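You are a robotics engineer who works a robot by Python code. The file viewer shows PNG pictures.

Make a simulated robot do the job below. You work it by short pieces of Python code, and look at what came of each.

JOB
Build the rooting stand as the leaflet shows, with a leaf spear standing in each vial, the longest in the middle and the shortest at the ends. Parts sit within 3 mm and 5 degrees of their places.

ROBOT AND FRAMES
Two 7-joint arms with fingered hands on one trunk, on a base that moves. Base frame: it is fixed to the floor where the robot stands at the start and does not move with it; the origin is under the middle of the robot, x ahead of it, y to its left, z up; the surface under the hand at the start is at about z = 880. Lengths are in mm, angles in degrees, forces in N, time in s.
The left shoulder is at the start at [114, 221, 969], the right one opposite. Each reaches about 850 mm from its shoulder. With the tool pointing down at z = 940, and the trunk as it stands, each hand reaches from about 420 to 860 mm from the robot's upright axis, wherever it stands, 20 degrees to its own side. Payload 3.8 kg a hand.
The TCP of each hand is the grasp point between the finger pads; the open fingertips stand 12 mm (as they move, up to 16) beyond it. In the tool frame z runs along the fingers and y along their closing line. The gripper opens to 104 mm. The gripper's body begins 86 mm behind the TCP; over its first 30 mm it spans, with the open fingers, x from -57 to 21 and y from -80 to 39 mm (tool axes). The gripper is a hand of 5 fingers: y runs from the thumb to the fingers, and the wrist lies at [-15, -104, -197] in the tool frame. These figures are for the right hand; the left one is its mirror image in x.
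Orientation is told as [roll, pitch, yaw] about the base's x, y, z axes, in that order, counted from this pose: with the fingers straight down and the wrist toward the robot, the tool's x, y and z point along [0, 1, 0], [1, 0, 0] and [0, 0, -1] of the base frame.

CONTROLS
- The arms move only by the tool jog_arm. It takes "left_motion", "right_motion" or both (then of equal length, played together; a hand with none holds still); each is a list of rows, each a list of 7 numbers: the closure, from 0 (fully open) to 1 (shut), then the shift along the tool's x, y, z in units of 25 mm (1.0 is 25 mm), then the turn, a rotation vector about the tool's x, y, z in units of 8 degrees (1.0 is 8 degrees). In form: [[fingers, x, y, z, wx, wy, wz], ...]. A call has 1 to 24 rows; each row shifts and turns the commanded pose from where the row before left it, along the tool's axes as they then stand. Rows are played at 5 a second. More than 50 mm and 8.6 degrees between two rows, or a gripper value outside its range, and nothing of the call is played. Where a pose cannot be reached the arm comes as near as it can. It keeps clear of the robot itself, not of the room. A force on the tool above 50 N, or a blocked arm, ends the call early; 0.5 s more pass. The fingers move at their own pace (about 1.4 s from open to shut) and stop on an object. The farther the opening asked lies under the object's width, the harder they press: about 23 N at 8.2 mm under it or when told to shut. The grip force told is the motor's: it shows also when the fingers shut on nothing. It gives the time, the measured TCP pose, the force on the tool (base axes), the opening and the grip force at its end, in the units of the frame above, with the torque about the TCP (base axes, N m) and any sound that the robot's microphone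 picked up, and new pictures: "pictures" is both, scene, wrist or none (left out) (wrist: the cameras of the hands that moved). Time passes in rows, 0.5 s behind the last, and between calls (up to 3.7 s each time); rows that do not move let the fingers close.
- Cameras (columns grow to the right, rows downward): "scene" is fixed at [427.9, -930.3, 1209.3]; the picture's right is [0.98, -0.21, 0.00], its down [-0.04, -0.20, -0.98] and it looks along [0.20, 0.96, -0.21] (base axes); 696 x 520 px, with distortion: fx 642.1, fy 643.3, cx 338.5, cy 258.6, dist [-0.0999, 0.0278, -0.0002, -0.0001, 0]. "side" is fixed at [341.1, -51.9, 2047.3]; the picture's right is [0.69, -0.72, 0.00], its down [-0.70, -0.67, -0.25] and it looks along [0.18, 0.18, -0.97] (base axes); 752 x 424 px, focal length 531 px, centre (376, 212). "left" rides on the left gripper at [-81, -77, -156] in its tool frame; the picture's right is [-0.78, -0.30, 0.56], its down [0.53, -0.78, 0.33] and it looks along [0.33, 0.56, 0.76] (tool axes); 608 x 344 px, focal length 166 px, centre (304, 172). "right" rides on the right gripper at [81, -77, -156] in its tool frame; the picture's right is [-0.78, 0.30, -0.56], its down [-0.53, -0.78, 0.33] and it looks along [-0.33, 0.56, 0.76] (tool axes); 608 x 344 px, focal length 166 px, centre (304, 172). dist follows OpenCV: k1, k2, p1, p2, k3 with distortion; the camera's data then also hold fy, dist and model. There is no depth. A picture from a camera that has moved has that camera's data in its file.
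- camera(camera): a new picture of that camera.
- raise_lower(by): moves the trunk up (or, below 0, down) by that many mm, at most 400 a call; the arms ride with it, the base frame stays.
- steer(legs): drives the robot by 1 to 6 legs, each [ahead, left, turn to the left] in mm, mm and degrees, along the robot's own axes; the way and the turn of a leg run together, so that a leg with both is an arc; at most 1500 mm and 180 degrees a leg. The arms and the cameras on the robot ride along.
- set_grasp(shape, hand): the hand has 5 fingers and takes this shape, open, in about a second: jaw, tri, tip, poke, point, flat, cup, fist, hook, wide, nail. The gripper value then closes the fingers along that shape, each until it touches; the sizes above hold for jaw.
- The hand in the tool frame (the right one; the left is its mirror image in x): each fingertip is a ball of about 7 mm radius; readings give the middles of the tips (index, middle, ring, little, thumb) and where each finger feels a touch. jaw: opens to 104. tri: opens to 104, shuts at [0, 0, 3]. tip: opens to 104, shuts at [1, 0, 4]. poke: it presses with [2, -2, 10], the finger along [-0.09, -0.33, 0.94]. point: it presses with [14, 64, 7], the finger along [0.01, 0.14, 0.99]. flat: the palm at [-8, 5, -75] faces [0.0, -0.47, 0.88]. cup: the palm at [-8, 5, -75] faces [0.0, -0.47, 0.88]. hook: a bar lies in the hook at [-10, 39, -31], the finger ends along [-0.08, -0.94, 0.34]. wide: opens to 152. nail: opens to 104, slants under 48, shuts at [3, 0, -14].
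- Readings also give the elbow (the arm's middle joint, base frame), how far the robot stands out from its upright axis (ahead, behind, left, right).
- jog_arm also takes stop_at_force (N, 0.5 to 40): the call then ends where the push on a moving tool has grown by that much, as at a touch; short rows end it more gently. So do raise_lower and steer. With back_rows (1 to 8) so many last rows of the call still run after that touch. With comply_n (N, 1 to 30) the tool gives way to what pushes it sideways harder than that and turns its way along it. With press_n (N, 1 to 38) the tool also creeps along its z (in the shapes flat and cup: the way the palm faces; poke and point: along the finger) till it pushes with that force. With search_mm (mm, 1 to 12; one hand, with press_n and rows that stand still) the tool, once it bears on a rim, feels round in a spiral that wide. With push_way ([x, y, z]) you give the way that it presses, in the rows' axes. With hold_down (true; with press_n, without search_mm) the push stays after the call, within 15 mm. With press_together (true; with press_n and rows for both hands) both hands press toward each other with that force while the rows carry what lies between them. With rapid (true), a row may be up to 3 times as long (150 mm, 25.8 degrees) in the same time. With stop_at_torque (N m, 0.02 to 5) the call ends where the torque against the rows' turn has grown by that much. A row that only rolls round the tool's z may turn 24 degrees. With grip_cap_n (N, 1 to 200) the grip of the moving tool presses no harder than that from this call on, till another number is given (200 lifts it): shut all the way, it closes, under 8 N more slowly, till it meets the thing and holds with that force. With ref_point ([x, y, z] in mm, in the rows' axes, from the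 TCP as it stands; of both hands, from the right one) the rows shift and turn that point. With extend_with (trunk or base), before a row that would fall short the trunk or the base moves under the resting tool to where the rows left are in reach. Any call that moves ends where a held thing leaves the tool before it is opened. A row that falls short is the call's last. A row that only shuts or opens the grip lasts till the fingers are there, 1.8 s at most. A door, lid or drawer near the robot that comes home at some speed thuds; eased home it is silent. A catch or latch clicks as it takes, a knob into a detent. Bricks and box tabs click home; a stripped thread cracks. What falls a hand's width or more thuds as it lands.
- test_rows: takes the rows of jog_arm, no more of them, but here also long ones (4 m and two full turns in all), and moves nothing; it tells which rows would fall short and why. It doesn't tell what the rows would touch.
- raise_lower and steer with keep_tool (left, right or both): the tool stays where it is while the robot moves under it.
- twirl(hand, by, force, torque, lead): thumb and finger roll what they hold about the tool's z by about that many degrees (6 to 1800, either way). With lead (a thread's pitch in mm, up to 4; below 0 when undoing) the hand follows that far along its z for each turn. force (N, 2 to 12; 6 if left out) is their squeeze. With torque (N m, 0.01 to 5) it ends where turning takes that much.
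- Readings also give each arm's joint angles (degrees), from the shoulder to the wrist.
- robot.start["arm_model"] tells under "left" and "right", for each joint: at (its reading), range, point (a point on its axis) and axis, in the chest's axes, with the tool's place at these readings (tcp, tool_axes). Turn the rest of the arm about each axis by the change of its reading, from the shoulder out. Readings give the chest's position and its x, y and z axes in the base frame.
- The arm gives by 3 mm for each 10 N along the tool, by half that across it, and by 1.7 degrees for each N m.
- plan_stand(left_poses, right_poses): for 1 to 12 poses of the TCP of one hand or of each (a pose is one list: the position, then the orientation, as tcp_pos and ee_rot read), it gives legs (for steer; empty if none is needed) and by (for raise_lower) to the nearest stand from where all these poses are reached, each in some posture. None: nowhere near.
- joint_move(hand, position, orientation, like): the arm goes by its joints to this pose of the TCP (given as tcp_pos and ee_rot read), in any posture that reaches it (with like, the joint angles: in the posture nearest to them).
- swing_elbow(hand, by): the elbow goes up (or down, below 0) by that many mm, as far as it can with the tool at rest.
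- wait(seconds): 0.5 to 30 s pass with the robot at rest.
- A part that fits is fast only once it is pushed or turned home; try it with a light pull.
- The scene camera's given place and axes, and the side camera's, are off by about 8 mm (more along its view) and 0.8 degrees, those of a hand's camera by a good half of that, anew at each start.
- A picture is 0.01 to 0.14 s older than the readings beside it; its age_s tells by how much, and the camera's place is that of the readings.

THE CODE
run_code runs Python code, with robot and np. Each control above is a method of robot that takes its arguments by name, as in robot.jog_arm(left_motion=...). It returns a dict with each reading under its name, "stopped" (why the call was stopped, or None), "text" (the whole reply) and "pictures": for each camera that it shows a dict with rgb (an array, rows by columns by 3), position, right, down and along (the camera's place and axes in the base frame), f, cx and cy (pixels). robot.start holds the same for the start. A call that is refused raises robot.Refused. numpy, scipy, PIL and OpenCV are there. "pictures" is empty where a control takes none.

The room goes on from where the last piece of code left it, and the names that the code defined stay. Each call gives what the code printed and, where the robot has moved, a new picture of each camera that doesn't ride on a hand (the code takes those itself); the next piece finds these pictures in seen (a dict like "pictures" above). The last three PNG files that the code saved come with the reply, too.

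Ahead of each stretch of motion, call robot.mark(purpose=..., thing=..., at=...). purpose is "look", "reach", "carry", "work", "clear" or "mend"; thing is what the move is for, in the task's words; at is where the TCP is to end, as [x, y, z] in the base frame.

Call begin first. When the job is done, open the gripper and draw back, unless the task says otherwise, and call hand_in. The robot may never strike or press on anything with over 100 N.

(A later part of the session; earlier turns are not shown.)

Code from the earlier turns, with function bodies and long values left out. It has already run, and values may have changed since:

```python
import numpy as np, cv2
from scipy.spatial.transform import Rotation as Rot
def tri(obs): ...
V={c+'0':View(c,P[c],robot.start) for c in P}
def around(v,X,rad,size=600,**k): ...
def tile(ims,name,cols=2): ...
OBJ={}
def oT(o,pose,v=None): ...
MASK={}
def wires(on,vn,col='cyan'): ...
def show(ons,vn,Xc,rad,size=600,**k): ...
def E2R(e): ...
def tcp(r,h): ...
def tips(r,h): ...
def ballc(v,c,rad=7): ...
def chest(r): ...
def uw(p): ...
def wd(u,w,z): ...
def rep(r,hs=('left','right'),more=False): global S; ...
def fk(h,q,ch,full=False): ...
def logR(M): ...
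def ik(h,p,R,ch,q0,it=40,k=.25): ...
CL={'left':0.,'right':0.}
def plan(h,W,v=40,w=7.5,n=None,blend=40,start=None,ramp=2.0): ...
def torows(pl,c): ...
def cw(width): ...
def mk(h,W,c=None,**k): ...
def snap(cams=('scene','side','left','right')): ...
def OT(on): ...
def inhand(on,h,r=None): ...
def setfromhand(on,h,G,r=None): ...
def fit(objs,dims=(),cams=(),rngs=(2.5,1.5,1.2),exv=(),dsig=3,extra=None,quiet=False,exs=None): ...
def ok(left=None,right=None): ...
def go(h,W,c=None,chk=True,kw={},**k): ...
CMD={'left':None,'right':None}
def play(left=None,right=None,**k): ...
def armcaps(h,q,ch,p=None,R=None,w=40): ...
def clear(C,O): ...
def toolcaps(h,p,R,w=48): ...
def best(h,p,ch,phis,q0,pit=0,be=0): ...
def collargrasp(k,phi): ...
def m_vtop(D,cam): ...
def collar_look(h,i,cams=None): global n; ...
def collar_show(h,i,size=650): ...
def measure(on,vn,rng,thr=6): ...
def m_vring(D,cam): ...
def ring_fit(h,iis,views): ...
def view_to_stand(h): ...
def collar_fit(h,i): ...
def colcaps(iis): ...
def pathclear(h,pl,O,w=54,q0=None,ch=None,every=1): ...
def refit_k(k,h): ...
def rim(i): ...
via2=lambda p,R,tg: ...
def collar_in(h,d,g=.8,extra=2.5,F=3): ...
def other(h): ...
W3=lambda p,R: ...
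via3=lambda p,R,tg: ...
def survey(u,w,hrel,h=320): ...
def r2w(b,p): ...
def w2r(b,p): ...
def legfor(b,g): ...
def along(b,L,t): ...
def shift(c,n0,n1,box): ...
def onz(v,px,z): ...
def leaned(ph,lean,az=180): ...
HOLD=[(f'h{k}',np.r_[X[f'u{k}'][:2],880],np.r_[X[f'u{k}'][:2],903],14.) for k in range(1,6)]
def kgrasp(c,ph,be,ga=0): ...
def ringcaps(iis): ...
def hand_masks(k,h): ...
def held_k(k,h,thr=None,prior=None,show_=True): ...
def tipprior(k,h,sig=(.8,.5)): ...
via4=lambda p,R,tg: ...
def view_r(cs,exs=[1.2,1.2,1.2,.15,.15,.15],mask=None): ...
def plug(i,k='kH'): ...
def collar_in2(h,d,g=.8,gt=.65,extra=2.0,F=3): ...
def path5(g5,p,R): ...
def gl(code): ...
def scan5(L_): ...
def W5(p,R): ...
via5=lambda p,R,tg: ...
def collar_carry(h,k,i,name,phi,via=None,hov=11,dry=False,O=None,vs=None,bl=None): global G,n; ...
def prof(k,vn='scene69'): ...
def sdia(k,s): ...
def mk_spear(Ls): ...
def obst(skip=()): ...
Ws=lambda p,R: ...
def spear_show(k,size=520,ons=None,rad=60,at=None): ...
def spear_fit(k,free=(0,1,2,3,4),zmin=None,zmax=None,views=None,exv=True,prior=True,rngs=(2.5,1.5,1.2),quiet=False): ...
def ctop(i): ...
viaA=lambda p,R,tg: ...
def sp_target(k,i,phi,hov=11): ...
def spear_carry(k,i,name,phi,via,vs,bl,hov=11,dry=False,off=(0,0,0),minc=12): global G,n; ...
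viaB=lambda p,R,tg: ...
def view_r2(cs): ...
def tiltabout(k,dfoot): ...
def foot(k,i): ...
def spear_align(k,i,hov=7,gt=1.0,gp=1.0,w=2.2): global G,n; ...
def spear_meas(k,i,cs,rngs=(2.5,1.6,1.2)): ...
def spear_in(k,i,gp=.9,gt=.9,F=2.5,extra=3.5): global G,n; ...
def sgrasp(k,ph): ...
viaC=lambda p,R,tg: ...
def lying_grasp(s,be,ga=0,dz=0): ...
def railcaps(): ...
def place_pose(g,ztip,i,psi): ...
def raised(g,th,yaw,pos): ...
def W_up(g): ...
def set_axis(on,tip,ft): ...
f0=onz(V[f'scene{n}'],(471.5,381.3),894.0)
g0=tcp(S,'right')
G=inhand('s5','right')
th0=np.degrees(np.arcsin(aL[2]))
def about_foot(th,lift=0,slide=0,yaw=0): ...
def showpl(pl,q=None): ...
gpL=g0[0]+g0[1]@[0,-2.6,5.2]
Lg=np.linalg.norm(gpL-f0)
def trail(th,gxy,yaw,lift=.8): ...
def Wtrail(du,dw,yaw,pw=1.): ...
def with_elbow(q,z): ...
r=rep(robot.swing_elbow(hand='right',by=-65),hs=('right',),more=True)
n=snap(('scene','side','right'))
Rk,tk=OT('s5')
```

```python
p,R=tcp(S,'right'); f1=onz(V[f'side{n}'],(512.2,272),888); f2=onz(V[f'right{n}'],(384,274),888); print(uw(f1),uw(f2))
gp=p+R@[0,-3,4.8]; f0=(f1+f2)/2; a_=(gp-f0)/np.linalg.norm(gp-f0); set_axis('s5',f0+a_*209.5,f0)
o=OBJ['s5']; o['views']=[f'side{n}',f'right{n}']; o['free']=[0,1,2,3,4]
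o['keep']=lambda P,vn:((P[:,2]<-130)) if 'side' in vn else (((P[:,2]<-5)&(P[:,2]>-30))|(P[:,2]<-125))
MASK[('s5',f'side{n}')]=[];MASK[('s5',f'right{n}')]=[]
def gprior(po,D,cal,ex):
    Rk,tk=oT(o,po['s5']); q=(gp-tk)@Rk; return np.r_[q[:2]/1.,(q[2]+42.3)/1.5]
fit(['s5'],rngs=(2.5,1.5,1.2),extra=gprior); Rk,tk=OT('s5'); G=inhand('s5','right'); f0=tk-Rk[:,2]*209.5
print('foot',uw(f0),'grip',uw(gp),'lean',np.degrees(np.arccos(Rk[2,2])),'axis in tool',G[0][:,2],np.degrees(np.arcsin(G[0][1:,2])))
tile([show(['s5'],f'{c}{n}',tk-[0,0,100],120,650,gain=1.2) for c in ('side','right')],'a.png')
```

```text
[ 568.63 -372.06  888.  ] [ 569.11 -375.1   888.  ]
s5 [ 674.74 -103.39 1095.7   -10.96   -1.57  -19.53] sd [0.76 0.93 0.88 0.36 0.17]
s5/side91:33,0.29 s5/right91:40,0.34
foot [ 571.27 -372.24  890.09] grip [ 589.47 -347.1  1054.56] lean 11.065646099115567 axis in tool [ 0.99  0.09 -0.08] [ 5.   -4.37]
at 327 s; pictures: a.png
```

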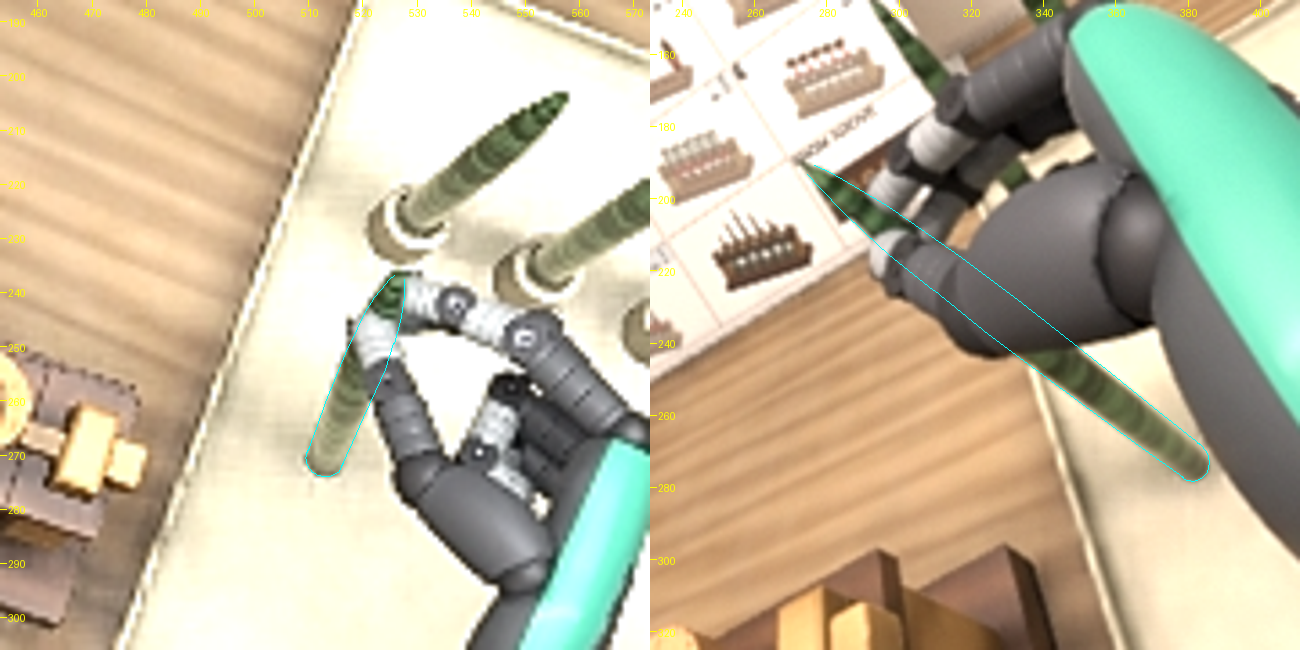

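```python
p,R=tcp(S,'right'); Lg=np.linalg.norm(gp-f0); hv=(f0-gp)*[1,1,0]; H0=np.linalg.norm(hv); hv/=H0
Wp=[(p+hv*s_+[0,0,np.sqrt(Lg**2-(H0-s_)**2)-np.sqrt(Lg**2-H0**2)-1.0*s_/H0],R) for s_ in np.linspace(0,H0+1.5,6)[1:]]
print(Wp[-1][0]-p)
robot.mark(purpose='mend',thing='medium leaf spear that fell on the tray',at=Wp[-1][0].tolist())
rows=mk('right',Wp,c=1.0,v=4.5,blend=2,ramp=1.5); ok(right=rows)
play(right=rows,more=True,press_n=2.5,push_way=(R.T@[0,0,-1.]).tolist())
n=snap(('scene','side','right'))
def side_fit(init=None,foot_s=130):
    global G,f0,gp
    p,R=tcp(S,'right'); gp=p+R@[0,-3,4.8]
    if init is not None: a_=(gp-init)/np.linalg.norm(gp-init); set_axis('s5',gp+a_*42.3,init)
    o=OBJ['s5']; o['views']=[f'side{n}',f'right{n}']
    o['keep']=lambda P,vn:((P[:,2]<-foot_s)) if 'side' in vn else (((P[:,2]<-5)&(P[:,2]>-30))|(P[:,2]<-125))
    fit(['s5'],rngs=(3,2,1.3,1.2),extra=gprior); Rk,tk=OT('s5'); G=inhand('s5','right'); f0=tk-Rk[:,2]*209.5
    print('foot',uw(f0),'grip',uw(gp),'lean',np.degrees(Rk[:2,2]),'axis in tool',np.degrees(np.arcsin(G[0][1:,2])),G[1])
    tile([show(['s5'],f'{c}{n}',tk-[0,0,100],120,650,gain=1.2) for c in ('side','right')],'a.png')
side_fit(f0)
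```

```text
[ -8.37 -31.45   1.85]
t 328.8 stopped: None
  right [667.2, -150.4, 1057.2] [74.5, -5.0, -11.5] F [-0.4, 0.5, 1.4] T [0.05, 0.01, -0.01] w 0.3 g 11.8 q [-29, 30, 0, 127, -52, -62, 158]
   tips [[8.4, 5.9, 4.2], [-9.4, 2.9, 3.2], [-24.2, -4.9, -66.4], [-36.5, -5.9, -71.3], [-0.8, -9.6, 3.0]]
  > right_touch: [[9.1, 1.0, 4.5], [-8.7, -0.8, 4.8], -, -, [0.3, -5.5, 6.2]]
  > right joints allow a turn about the tool's z of: [150.0, -160.0]
snap 92
s5 [ 664.63 -145.12 1097.79    1.15   -1.42  -19.65] sd [0.77 0.84 1.08 0.36 0.18]
s5/side92:31,0.27 s5/right92:39,0.22
foot [ 575.16 -373.88  888.39] grip [ 569.05 -374.07 1055.66] lean [-1.73 -0.6 ] axis in tool [  3.43 -16.4 ] [40.51 -0.02 -6.4 ]
at 329 s; pictures: scene, side, a.png
```

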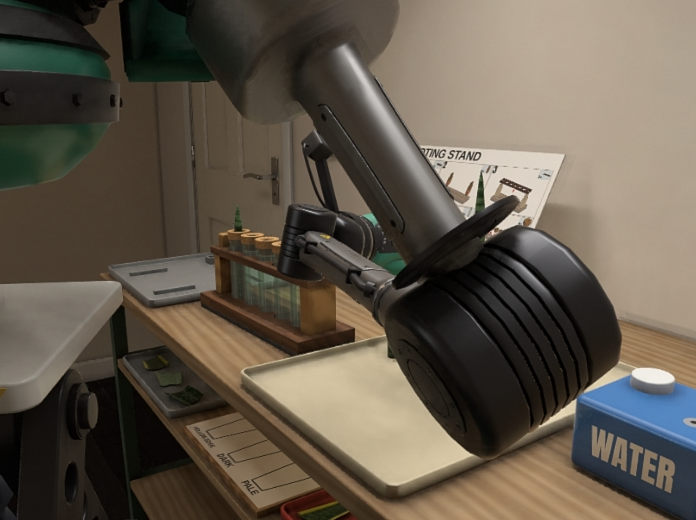

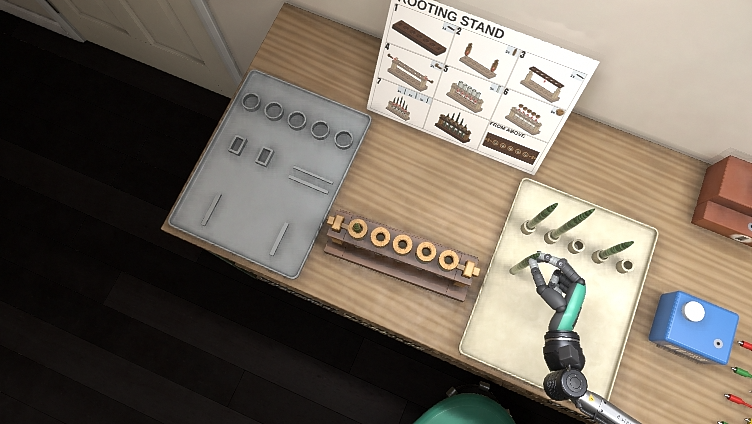

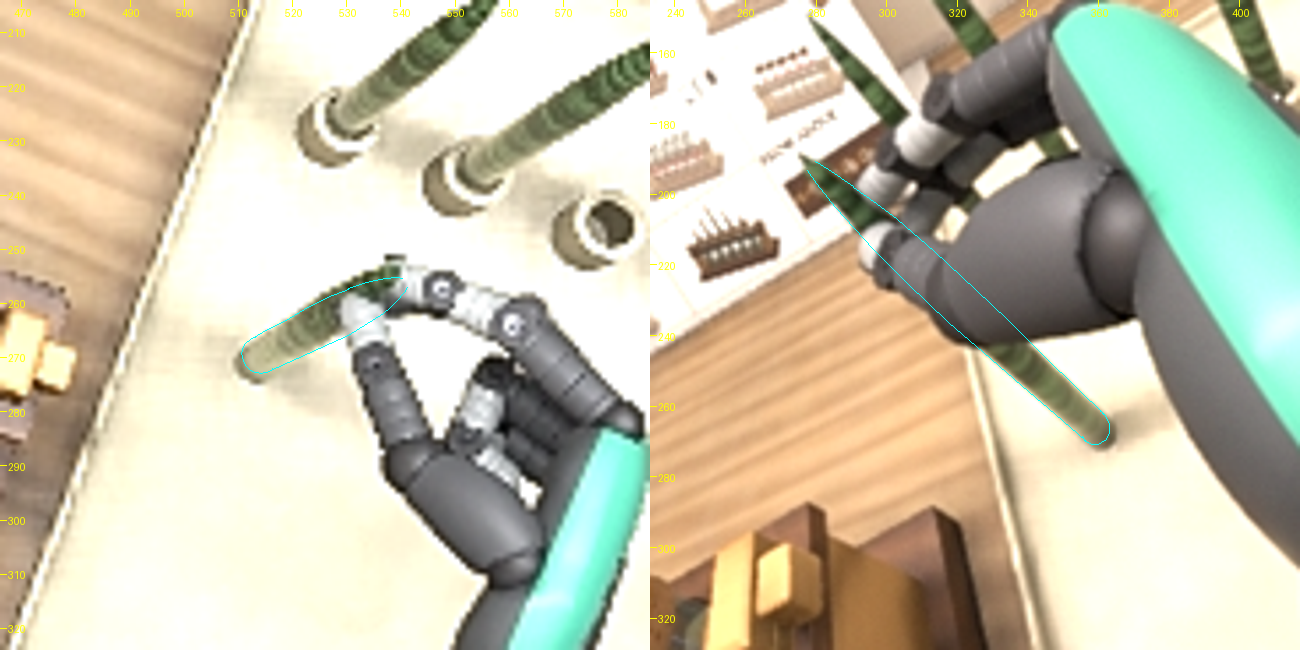

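```python
o=OBJ['s5']; p,R=tcp(S,'right'); gp=p+R@[0,-2.6,9]; a_=(gp-f0)/np.linalg.norm(gp-f0); f0=f0+wd(-2.5,0,-1); set_axis('s5',f0+a_*209.5,f0)
o['keep']=lambda P,vn:((P[:,2]<-95)) if 'side' in vn else (((P[:,2]<-5)&(P[:,2]>-30))|(P[:,2]<-135))
OBJ['t1_']=dict(OBJ['s1'],views=[f'right{n}'],free=[],keep=lambda P,vn:P[:,2]>-45)
def zprior(po,D,cal,ex): return np.r_[(po['s5'][2]-1096.5)/.7]
fit(['s5','t1_'],rngs=(2.5,1.5,1.2),extra=zprior,exv=[f'right{n}'],exs=[.8,.8,.8,.08,.08,.08]); Rk,tk=OT('s5'); f0=tk-Rk[:,2]*209.5
print('foot',f0,'tip',tk,'lean',np.degrees(Rk[:2,2]),'grip in tool',R.T@(tk-Rk[:,2]*41-p))
print('tip by rays',tri([(V[f'side{n}'],(539.2,252.0)),(V[f'right{n}'],(274.5,186.5))]),'foot',onz(V[f'side{n}'],(513,270.7),886.8))
tile([show(['s5'],f'side{n}',tk-[0,0,90],55,700,gain=1.0),around(V[f'side{n}'],tk-[0,0,90],55,700),show(['s5'],f'right{n}',tk-[0,0,100],120,700,gain=1.2),around(V[f'right{n}'],tk-[0,0,35],40,700,gain=1.3)],'a.png')
```

```text
s5 [ 663.58 -139.6  1096.49   -0.73   -1.36  -19.66] sd [0.88 0.83 0.65 0.37 0.22]
right92 [-1.34  1.24 -0.27 -0.06 -0.06  0.01]
s5/side92:41,0.19 s5/right92:35,0.08 t1_/right92:18,0.18
foot [ 667.35 -143.78  887.07] tip [ 663.58 -139.6  1096.49] lean [-1.03  1.14] grip in tool [ 1.24 -4.94  9.21]
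tip by rays [ 668.32 -138.28 1096.47] foot [ 667.91 -143.06  886.8 ]
at 329 s; pictures: a.png
```

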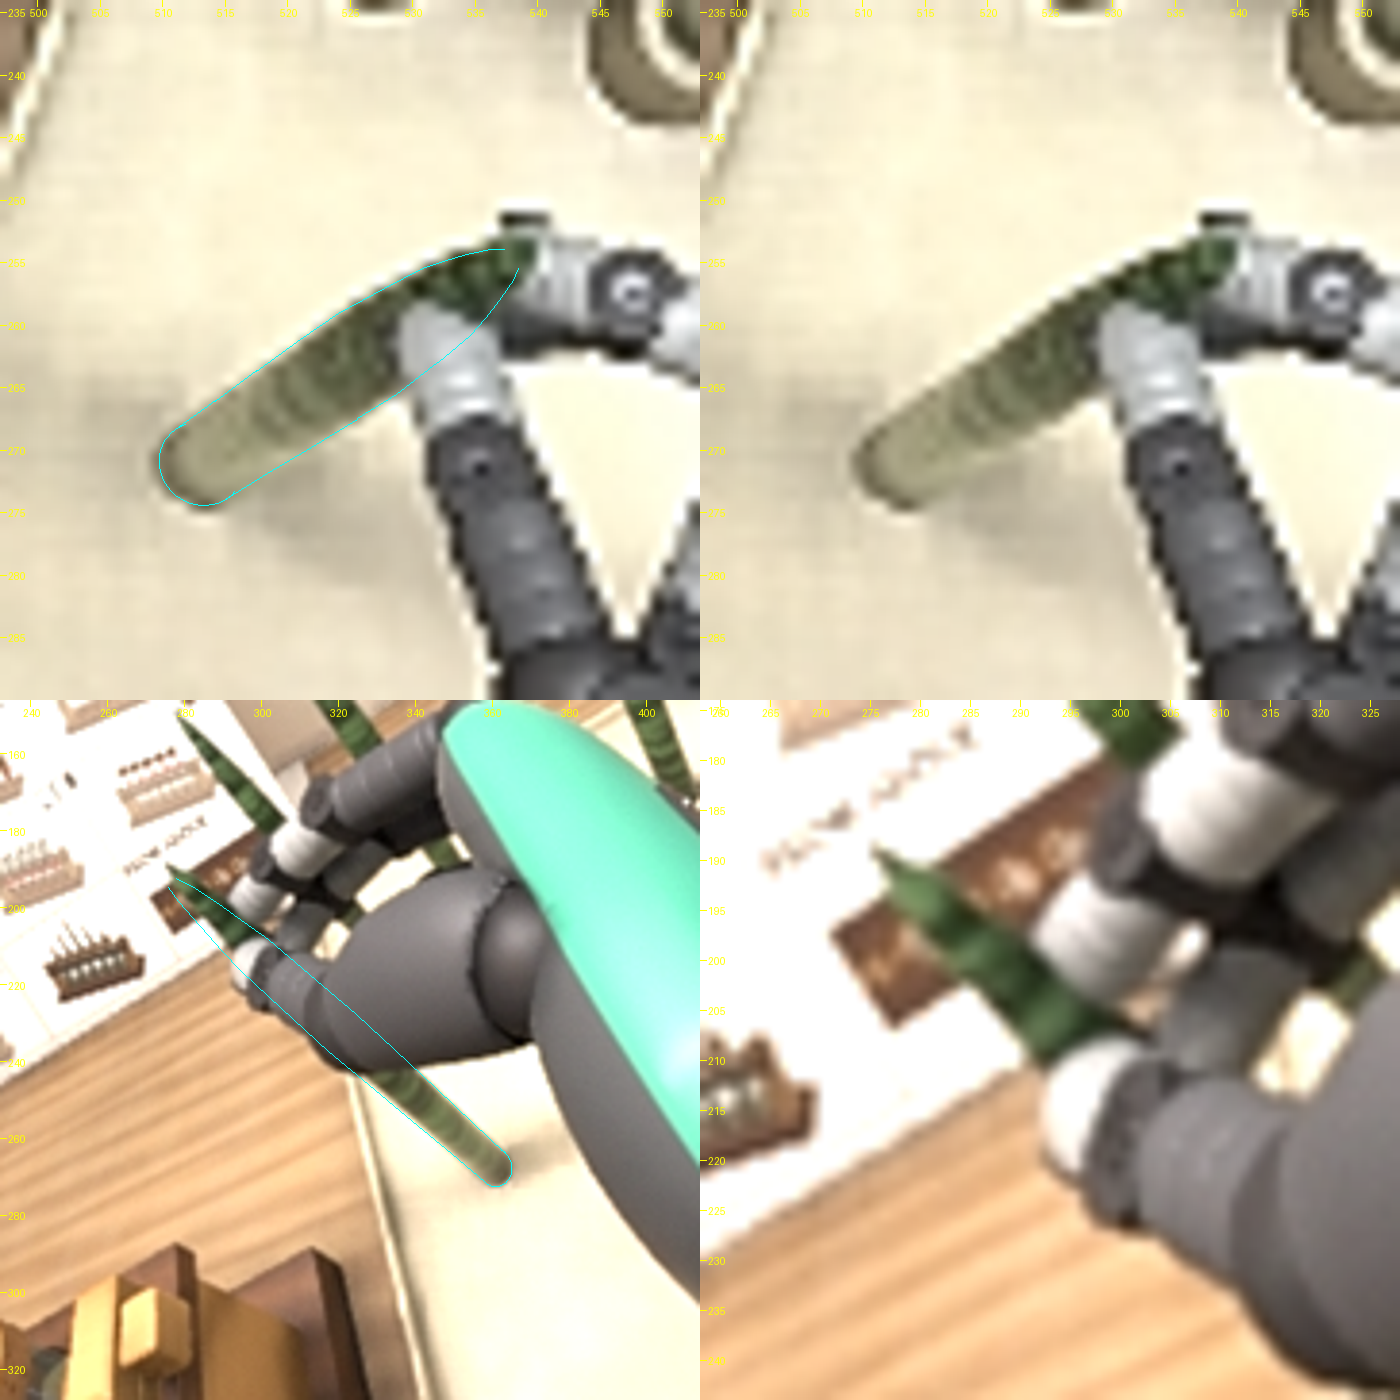

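```python
p,R=tcp(S,'right'); dv=np.array([1.6,-2.8,0])
robot.mark(purpose='mend',thing='medium leaf spear that fell on the tray',at=(p+dv).tolist())
st_=(R.T@dv/50).tolist()
rows=[[1.0]+st_+[0,0,0],[1.0]+st_+[0,0,0],[1.0,0,0,0,0,0,0]]+[[cw(w_),0,0,0,0,0,0] for w_ in (6,14,40)]
play(right=rows,more=True)
n=snap(('scene','side','right'))
tile([around(V[f'side{n}'],tk-[0,0,90],70,650),around(V[f'right{n}'],tk-[0,0,100],120,650,gain=1.2)],'a.png')
```

```text
t 331.5 stopped: None
  right [669.6, -152.5, 1056.9] [74.4, -5.1, -11.5] F [-1.1, 1.1, -0.3] T [-0.02, -0.03, -0.01] w 40.0 g 0.1 q [-30, 27, 2, 127, -52, -60, 156]
   tips [[9.6, 27.0, 4.7], [-9.2, 27.4, 3.9], [-24.7, -6.8, -55.6], [-37.2, -9.0, -62.0], [0.1, -27.9, 2.9]]
  > left_mean force: [-0.06, 0.26, -0.16]
  > right_mean force: [-0.12, 0.14, 0.05]
  > right joints allow a turn about the tool's z of: [150.0, -160.0]
snap 93
at 332 s; pictures: scene, side, a.png
```

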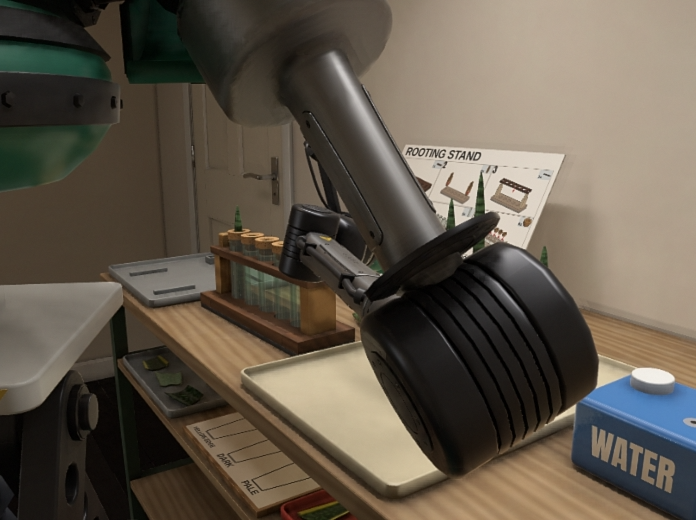

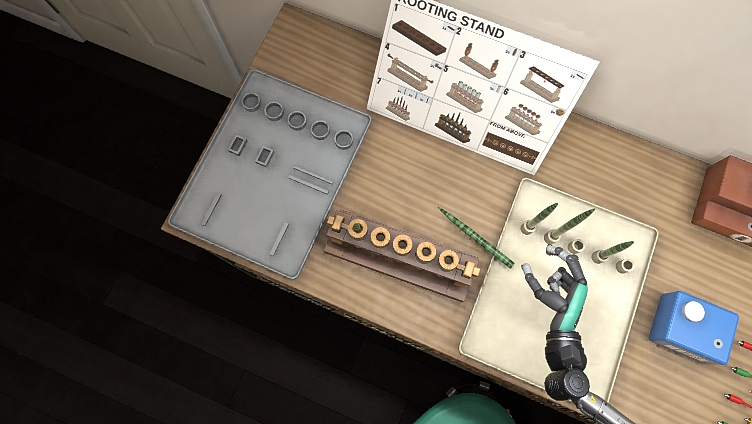

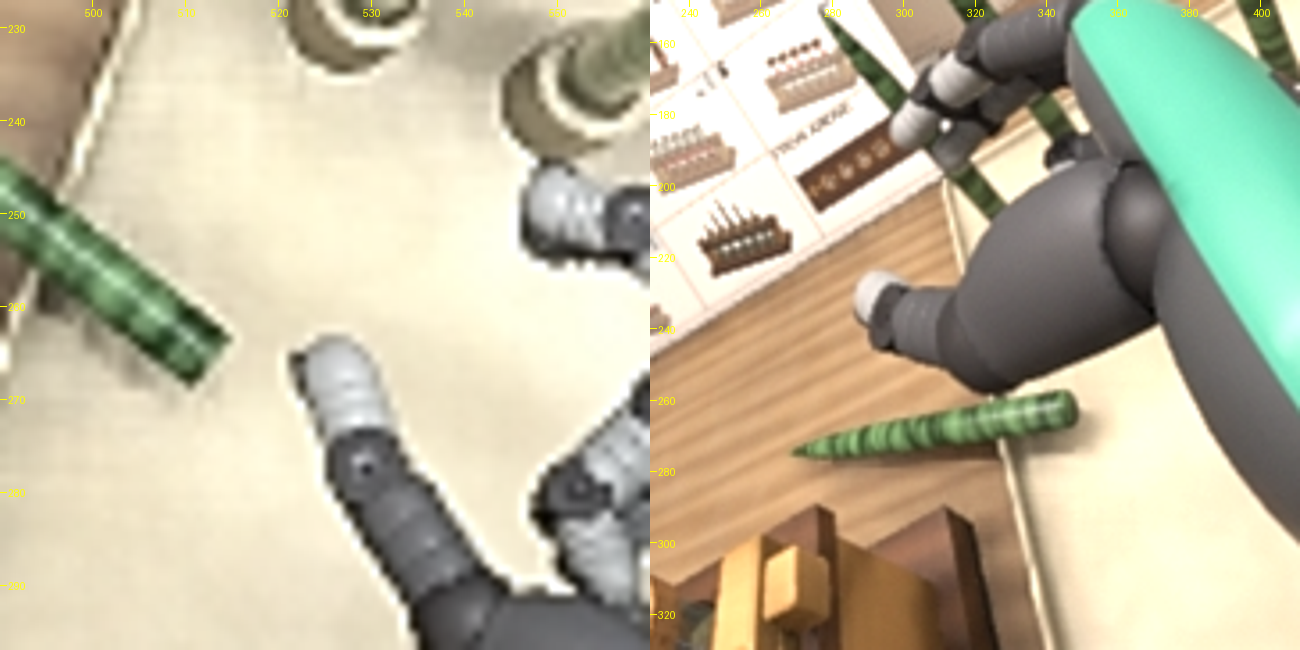

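```python
n=snap(('scene','side','right'))
print('still?',shift('side',93,n,(432,200,520,272)))
for nm,c,box in [('stand','side',(325,205,440,290)),('t1t2','side',(518,195,600,236)),('t4','side',(590,236,640,275)),('stand','scene',(200,200,280,330))]: print(nm,shift(c,92,n,box))
tp_=tri([(V[f'side{n}'],(437.5,207.3)),(V[f'right{n}'],(268.5,274.5))]); ft_=tri([(V[f'side{n}'],(512.7,266)),(V[f'right{n}'],(346,262.5))]); print(uw(tp_),uw(ft_),np.linalg.norm(tp_-ft_))
a_=(tp_-ft_)/np.linalg.norm(tp_-ft_)
o=OBJ['s5']; o['pose']=np.r_[tp_,-90+np.degrees(np.arcsin(a_[2])),0,np.degrees(np.arctan2(a_[1],a_[0]))-90]; o['views']=[f'side{n}',f'right{n}']; o['free']=[0,1,2,3,5]; o['keep']=lambda P,vn:(P[:,2]<-5)
fit(['s5'],rngs=(2.5,1.5,1.2)); RL,tL=OT('s5'); aL=RL[:,2]; print(uw(tL),uw(tL-aL*209.5))
tile([show(['s5'],f'{c}{n}',tL-aL*100,150,700) for c in ('side','right')],'a.png')
ch=chest(S); gs=sgrasp(4,30); p,R=tcp(S,'right')
Wb=[(p-R[:,2]*5+wd(0,-25,45),Rot.from_rotvec(logR(gs[1]@R.T)*.35).as_matrix()@R),(wd(612,-505,1118),gs[1]),(np.r_[gs[0][:2],1090],gs[1])]
kb=dict(v=[30,30,24],blend=[40,30],w=7.5); OS=obst()+railcaps()+HOLD
pl=plan('right',Wb,**kb); q=np.array(S['right_joint angles'])
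for p_,R_ in zip(pl[0],pl[1]):
    q,e=ik('right',p_,R_,ch,q,it=14,k=.05); print(np.round(uw(p_)),round(e,1),np.round(q),clear(armcaps('right',q,ch,p_,R_,w=40),OS),'elb',np.round(uw(fk('right',q,ch,True)[2][3])))
print(clear(toolcaps('right',*Wb[-1],104),OS))
```

```text
snap 94
still? (array([ 0., -0.], dtype=float32), 1.0)
stand (array([0., 0.], dtype=float32), 1.0)
t1t2 (array([ 0.01, -0.02], dtype=float32), 1.0)
t4 (array([-0., -0.], dtype=float32), 1.0)
stand (array([0.05, 0.02], dtype=float32), 0.98)
[ 643.93 -169.4   879.86] [ 575.92 -364.65  911.66] 209.18984174027239
s5 [659.71  72.96 884.97 -97.79   0.     2.33] sd [0.62 0.43 1.44 0.51 0.22]
s5/side94:80,0.17 s5/right94:77,0.32
[ 642.04 -168.3   884.97] [ 575.61 -364.96  913.35]
[ 570. -382. 1057.] 0.0 [-29.  25.   3. 127. -53. -59. 155.] (np.float64(65.1), 'tip', 't1') elb [ 283. -804. 1085.]
[ 570. -384. 1059.] 0.0 [-30.  25.   4. 128. -51. -58. 152.] (np.float64(65.5), 'tip', 't1') elb [ 282. -807. 1087.]
[ 570. -389. 1067.] 0.0 [-33.  28.   7. 131. -44. -57. 145.] (np.float64(64.9), 'fing', 't2') elb [ 292. -820. 1098.]
[ 569. -395. 1078.] 0.0 [-36.  33.  11. 135. -35. -58. 137.] (np.float64(63.5), 'fing', 't2') elb [ 308. -836. 1116.]
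[ 569. -403. 1088.] 0.0 [-40.  37.  17. 139. -25. -59. 129.] (np.float64(61.8), 'fing', 't2') elb [ 324. -850. 1137.]
[ 571. -413. 1096.] 0.0 [-45.  41.  25. 141. -14. -58. 121.] (np.float64(58.9), 'fing', 't2') elb [ 337. -863. 1160.]
[ 574. -422. 1102.] 0.0 [-49.  44.  33. 142.  -3. -58. 113.] (np.float64(56.3), 'tip', 't2') elb [ 346. -873. 1180.]
[ 577. -431. 1105.] 0.0 [-53.  46.  40. 142.   7. -58. 104.] (np.float64(53.7), 'tip', 't2') elb [ 353. -878. 1196.]
[ 581. -440. 1108.] 0.0 [-55.  47.  46. 141.  17. -58.  94.] (np.float64(51.4), 'tip', 't2') elb [ 359. -881. 1207.]
[ 587. -451. 1110.] 0.0 [-56.  48.  51. 140.  26. -59.  84.] (np.float64(48.9), 'fing', 't2') elb [ 363. -882. 1215.]
[ 592. -462. 1111.] 0.0 [-56.  49.  55. 138.  34. -62.  73.] (np.float64(47.1), 'fing', 't2') elb [ 368. -881. 1219.]
[ 597. -474. 1113.] 0.0 [-56.  51.  58. 136.  41. -65.  64.] (np.float64(46.9), 'fing', 't2') elb [ 375. -878. 1223.]
[ 603. -484. 1115.] 0.0 [-55.  52.  60. 134.  46. -69.  55.] (np.float64(47.8), 'fing', 't2') elb [ 383. -874. 1226.]
[ 609. -494. 1115.] 0.0 [-53.  55.  61. 131.  50. -73.  47.] (np.float64(47.8), 'fing', 't2') elb [ 394. -868. 1230.]
[ 617. -503. 1114.] 0.0 [-52.  56.  61. 129.  52. -76.  41.] (np.float64(47.7), 'fing', 't2') elb [ 401. -863. 1232.]
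[ 635. -516. 1107.] 0.0 [-51.  55.  61. 125.  52. -74.  36.] (np.float64(41.7), 'tip', 't4') elb [ 395. -864. 1224.]
[ 654. -526. 1099.] 0.0 [-49.  54.  60. 121.  52. -72.  33.] (np.float64(29.4), 'tip', 't4') elb [ 394. -862. 1219.]
[ 668. -533. 1092.] 0.0 [-48.  54.  59. 118.  53. -71.  30.] (np.float64(27.0), 'tip', 't4') elb [ 394. -860. 1215.]
[ 673. -535. 1090.] 0.0 [-46.  53.  58. 117.  52. -71.  29.] (np.float64(27.7), 'tip', 't4') elb [ 394. -858. 1211.]
(np.float64(53.1), 'tip', 't4')
at 332 s; pictures: a.png
```

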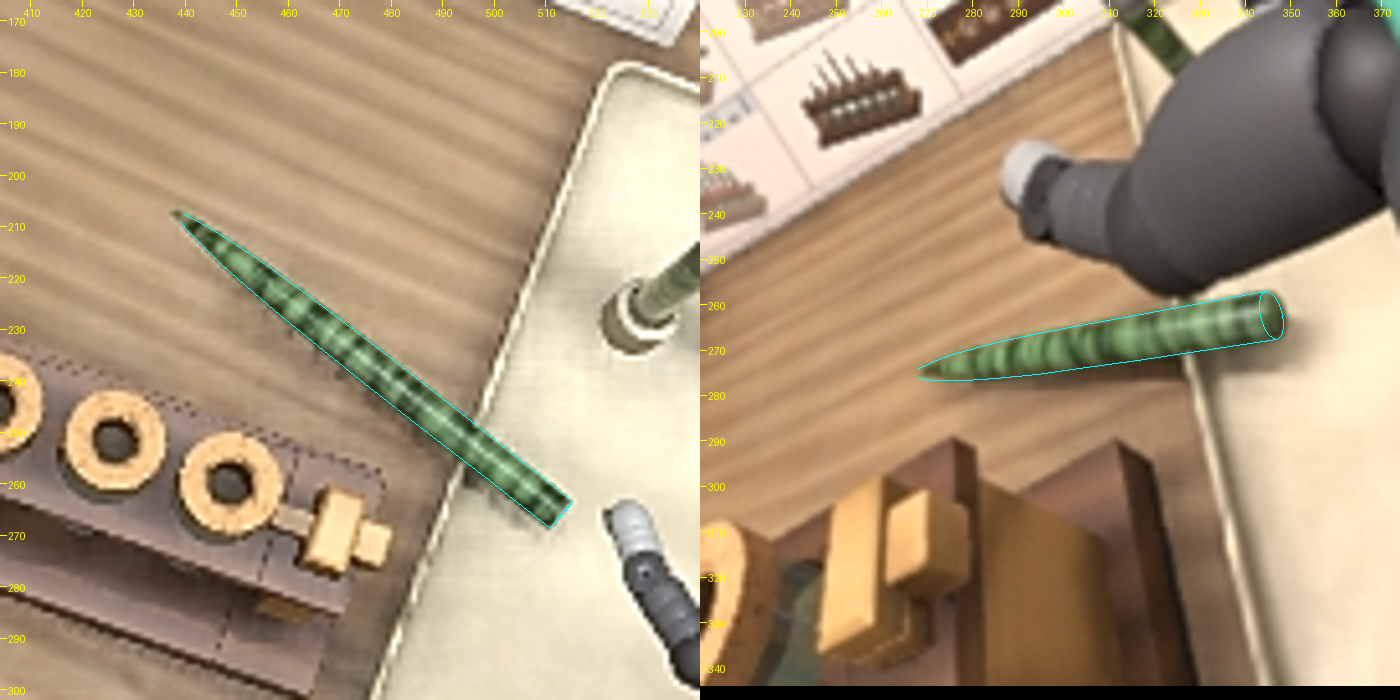

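```python
robot.mark(purpose='reach',thing='short leaf spear for the right end',at=gs[0].tolist())
Wb=[(p+wd(12,-25,45),Rot.from_rotvec(logR(gs[1]@R.T)*.35).as_matrix()@R),(wd(622,-505,1112),gs[1]),(np.r_[gs[0][:2],1084],gs[1])]
go('right',Wb,c=cw(60),kw=dict(more=True),**kb); print(uw(S['right_elbow']))
if S['stopped'] is None and np.linalg.norm(tcp(S,'right')[0]-Wb[-1][0])<5:
    rep(robot.set_grasp(shape='tip',hand='right'),hs=('right',),more=True); CL['right']=0.
n=snap(('scene','side','right'))
o=OBJ['s4']; tile([show(['s4'],f'{c}{n}',tcp(S,'right')[0],110,600,gain=1.3) for c in ('scene','side','right')],'a.png',cols=3)
```

```text
t 335.3 stopped: None
  right [819.0, -256.9, 1084.3] [-0.2, -0.8, 51.1] F [-0.2, -0.9, 0.9] T [-0.02, 0.02, 0.01] w 58.5 g 0.0 q [-46, 53, 57, 117, 52, -71, 28]
   tips [[8.7, 36.8, 4.9], [-9.2, 37.4, 4.7], [-24.7, -6.8, -55.6], [-37.2, -9.0, -62.0], [-0.5, -38.6, 2.9]]
  > right joints allow a turn about the tool's z of: [170.0, -190.0]
[ 392.68 -856.94 1209.1 ]
t 336.2 stopped: None
  right [818.7, -257.0, 1084.0] [-0.2, -0.8, 51.1] F [0.7, -0.9, 0.7] T [0.02, -0.04, -0.02] w 96.6 g 0.2 q [-46, 53, 57, 117, 52, -71, 28]
   tips [[1.1, 58.6, 1.4], [-8.0, -3.0, -45.5], [-24.7, -6.8, -55.6], [-37.2, -9.0, -62.0], [0.5, -59.6, 1.9]]
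snap 95
at 337 s; pictures: scene, side, a.png
```

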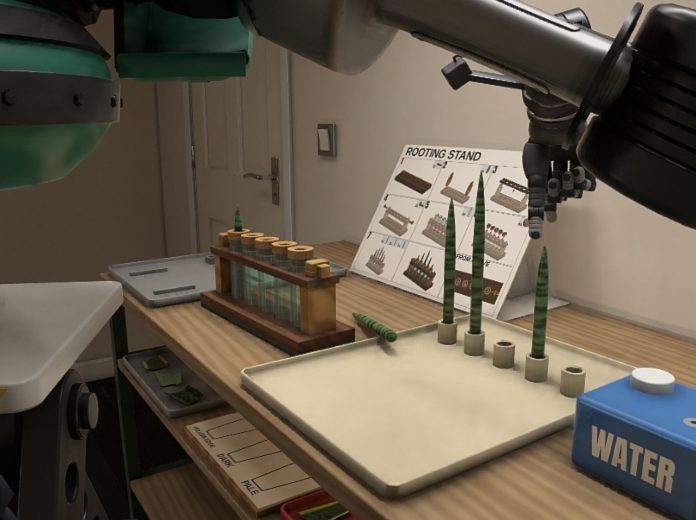

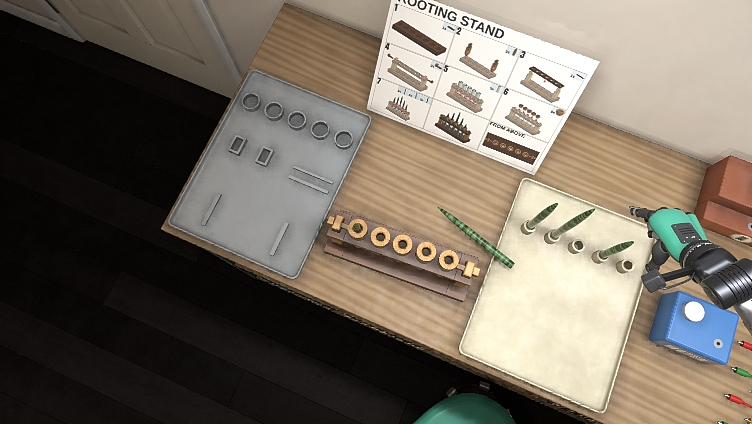

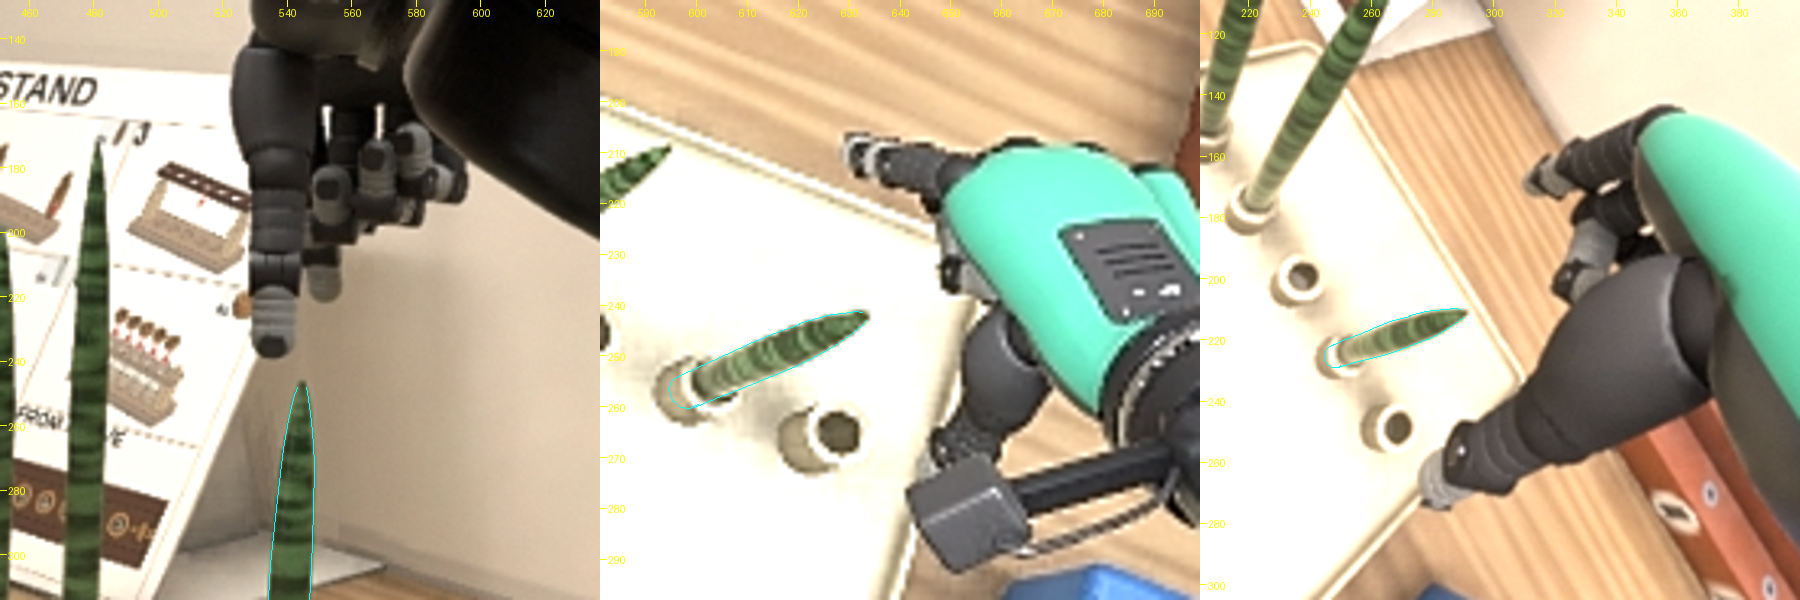

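```python
SS={1:24.,2:24.,3:26.,4:24.,5:24.}
def tgrasp(k,ph):
    R=E2R([0,-1,21+ph]); Rk,tk=OT(f's{k}'); return (tk-Rk[:,2]*SS[k]-R@[0.8,-.5,3.2],R)
gs=tgrasp(4,34); p,R=tcp(S,'right')
go('right',[(gs[0]+[0,0,22],gs[1]),gs],c=cw(22),v=[11,8],blend=6,ramp=1.5,kw=dict(more=True))
def centre_check(k):
    global n
    n=snap(('scene','side','right')); p,R=tcp(S,'right'); Rk,tk=OT(f's{k}'); T=tips(S,'right')[[0,4]]
    print('spear in tool',(R.T@(tk-Rk[:,2]*SS[k]-p)).round(1))
    ims=[]
    for c in ('scene','side','right'):
        v_=V[f'{c}{n}']; ims.append(around(v_,p,32,600,gain=1.5,gamma=.8,curves=wires(f's{k}',f'{c}{n}')+[(ballc(v_,q),'yellow') for q in T]))
    tile(ims,'a.png',cols=3)
centre_check(4)
```

```text
t 338.4 stopped: None
  right [823.9, -257.2, 1035.5] [0.1, -0.9, 55.1] F [0.0, -0.1, 0.0] T [0.02, -0.01, -0.01] w 24.1 g 1.0 q [-47, 51, 52, 113, 52, -62, 23]
   tips [[0.4, 16.9, 2.3], [-8.8, -3.5, -48.0], [-24.7, -6.8, -55.6], [-36.2, -8.2, -61.2], [1.1, -18.6, 1.9]]
  > right joints allow a turn about the tool's z of: [140.0, -180.0]
snap 96
spear in tool [ 2.8 -1.4  3. ]
at 338 s; pictures: scene, side, a.png
```

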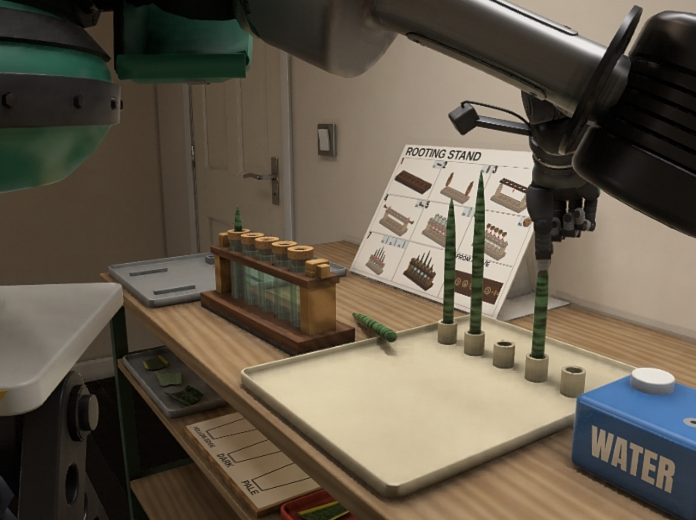

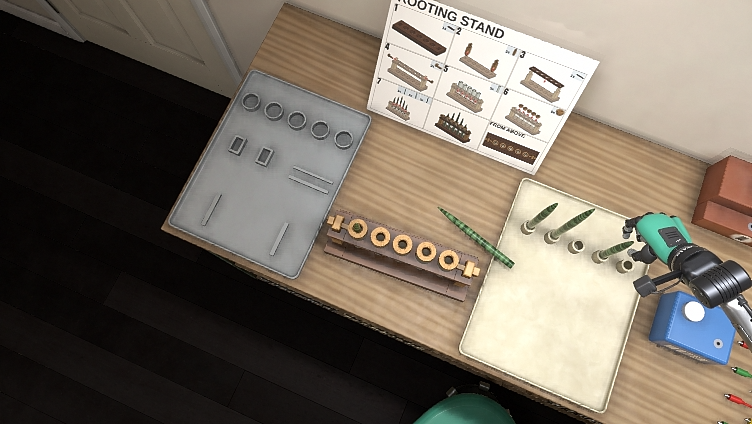

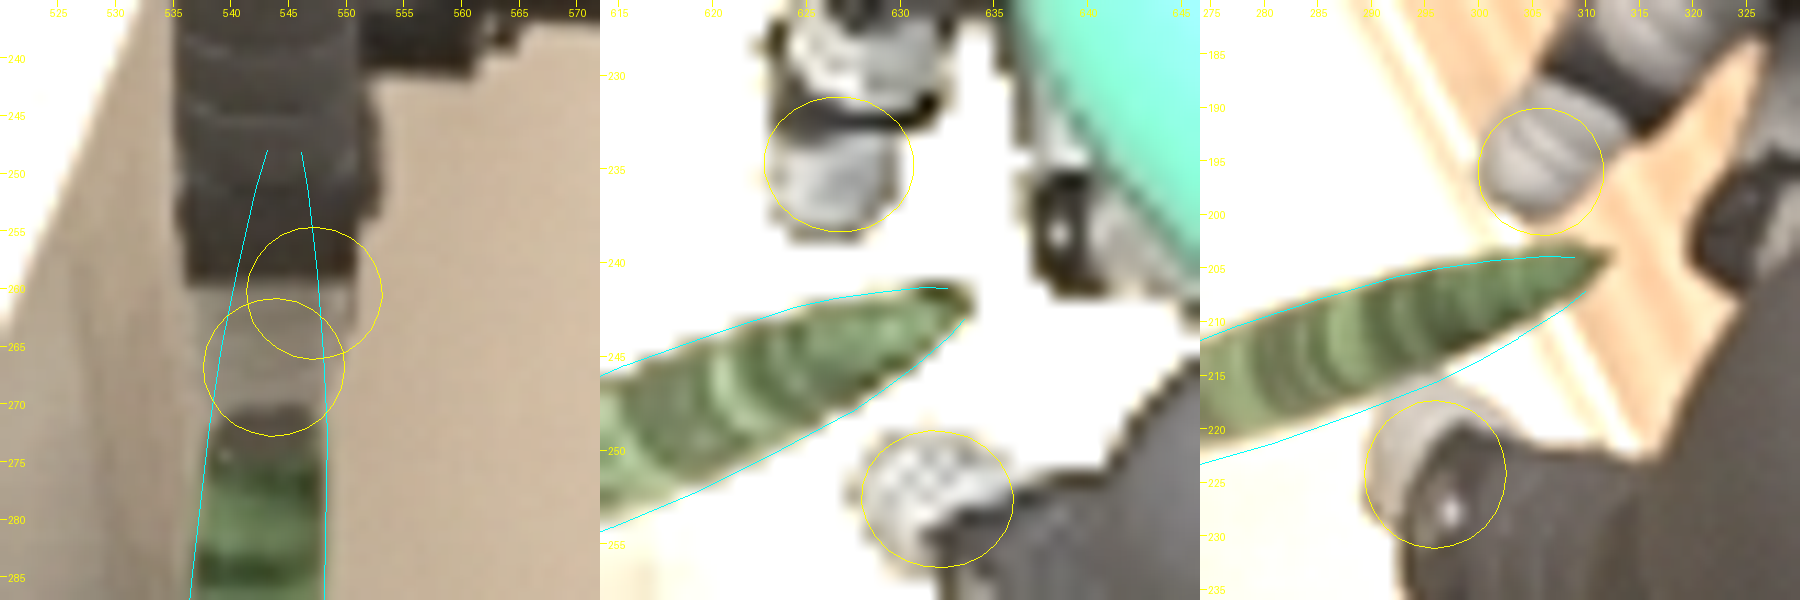

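```python
p,R=tcp(S,'right'); Rk,tk=OT('s4'); print([V[f'{c}{n}'].proj(tk-Rk[:,2]*23).round(1) for c in ('scene','side','right')])
play(right=[[cw(16),0.9/25,-.3/25,0,0,0,0],[cw(16),0,0,0,0,0,0]],more=True)
centre_check(4)
```

```text
[array([543.8, 263.4]), array([628.5, 244.1]), array([299.7, 208.9])]
t 339.4 stopped: None
  right [822.1, -256.9, 1035.8] [0.1, -1.0, 55.1] F [-0.1, 0.2, 0.8] T [0.01, -0.04, -0.03] w 17.4 g 0.2 q [-47, 51, 52, 114, 52, -62, 23]
   tips [[0.9, 14.4, 3.8], [-8.4, -4.2, -46.5], [-25.4, -6.7, -55.6], [-36.2, -8.2, -61.2], [0.3, -14.9, 2.9]]
  > right joints allow a turn about the tool's z of: [140.0, -180.0]
snap 97
spear in tool [ 1.1 -0.6  3.3]
at 339 s; pictures: scene, side, a.png
```

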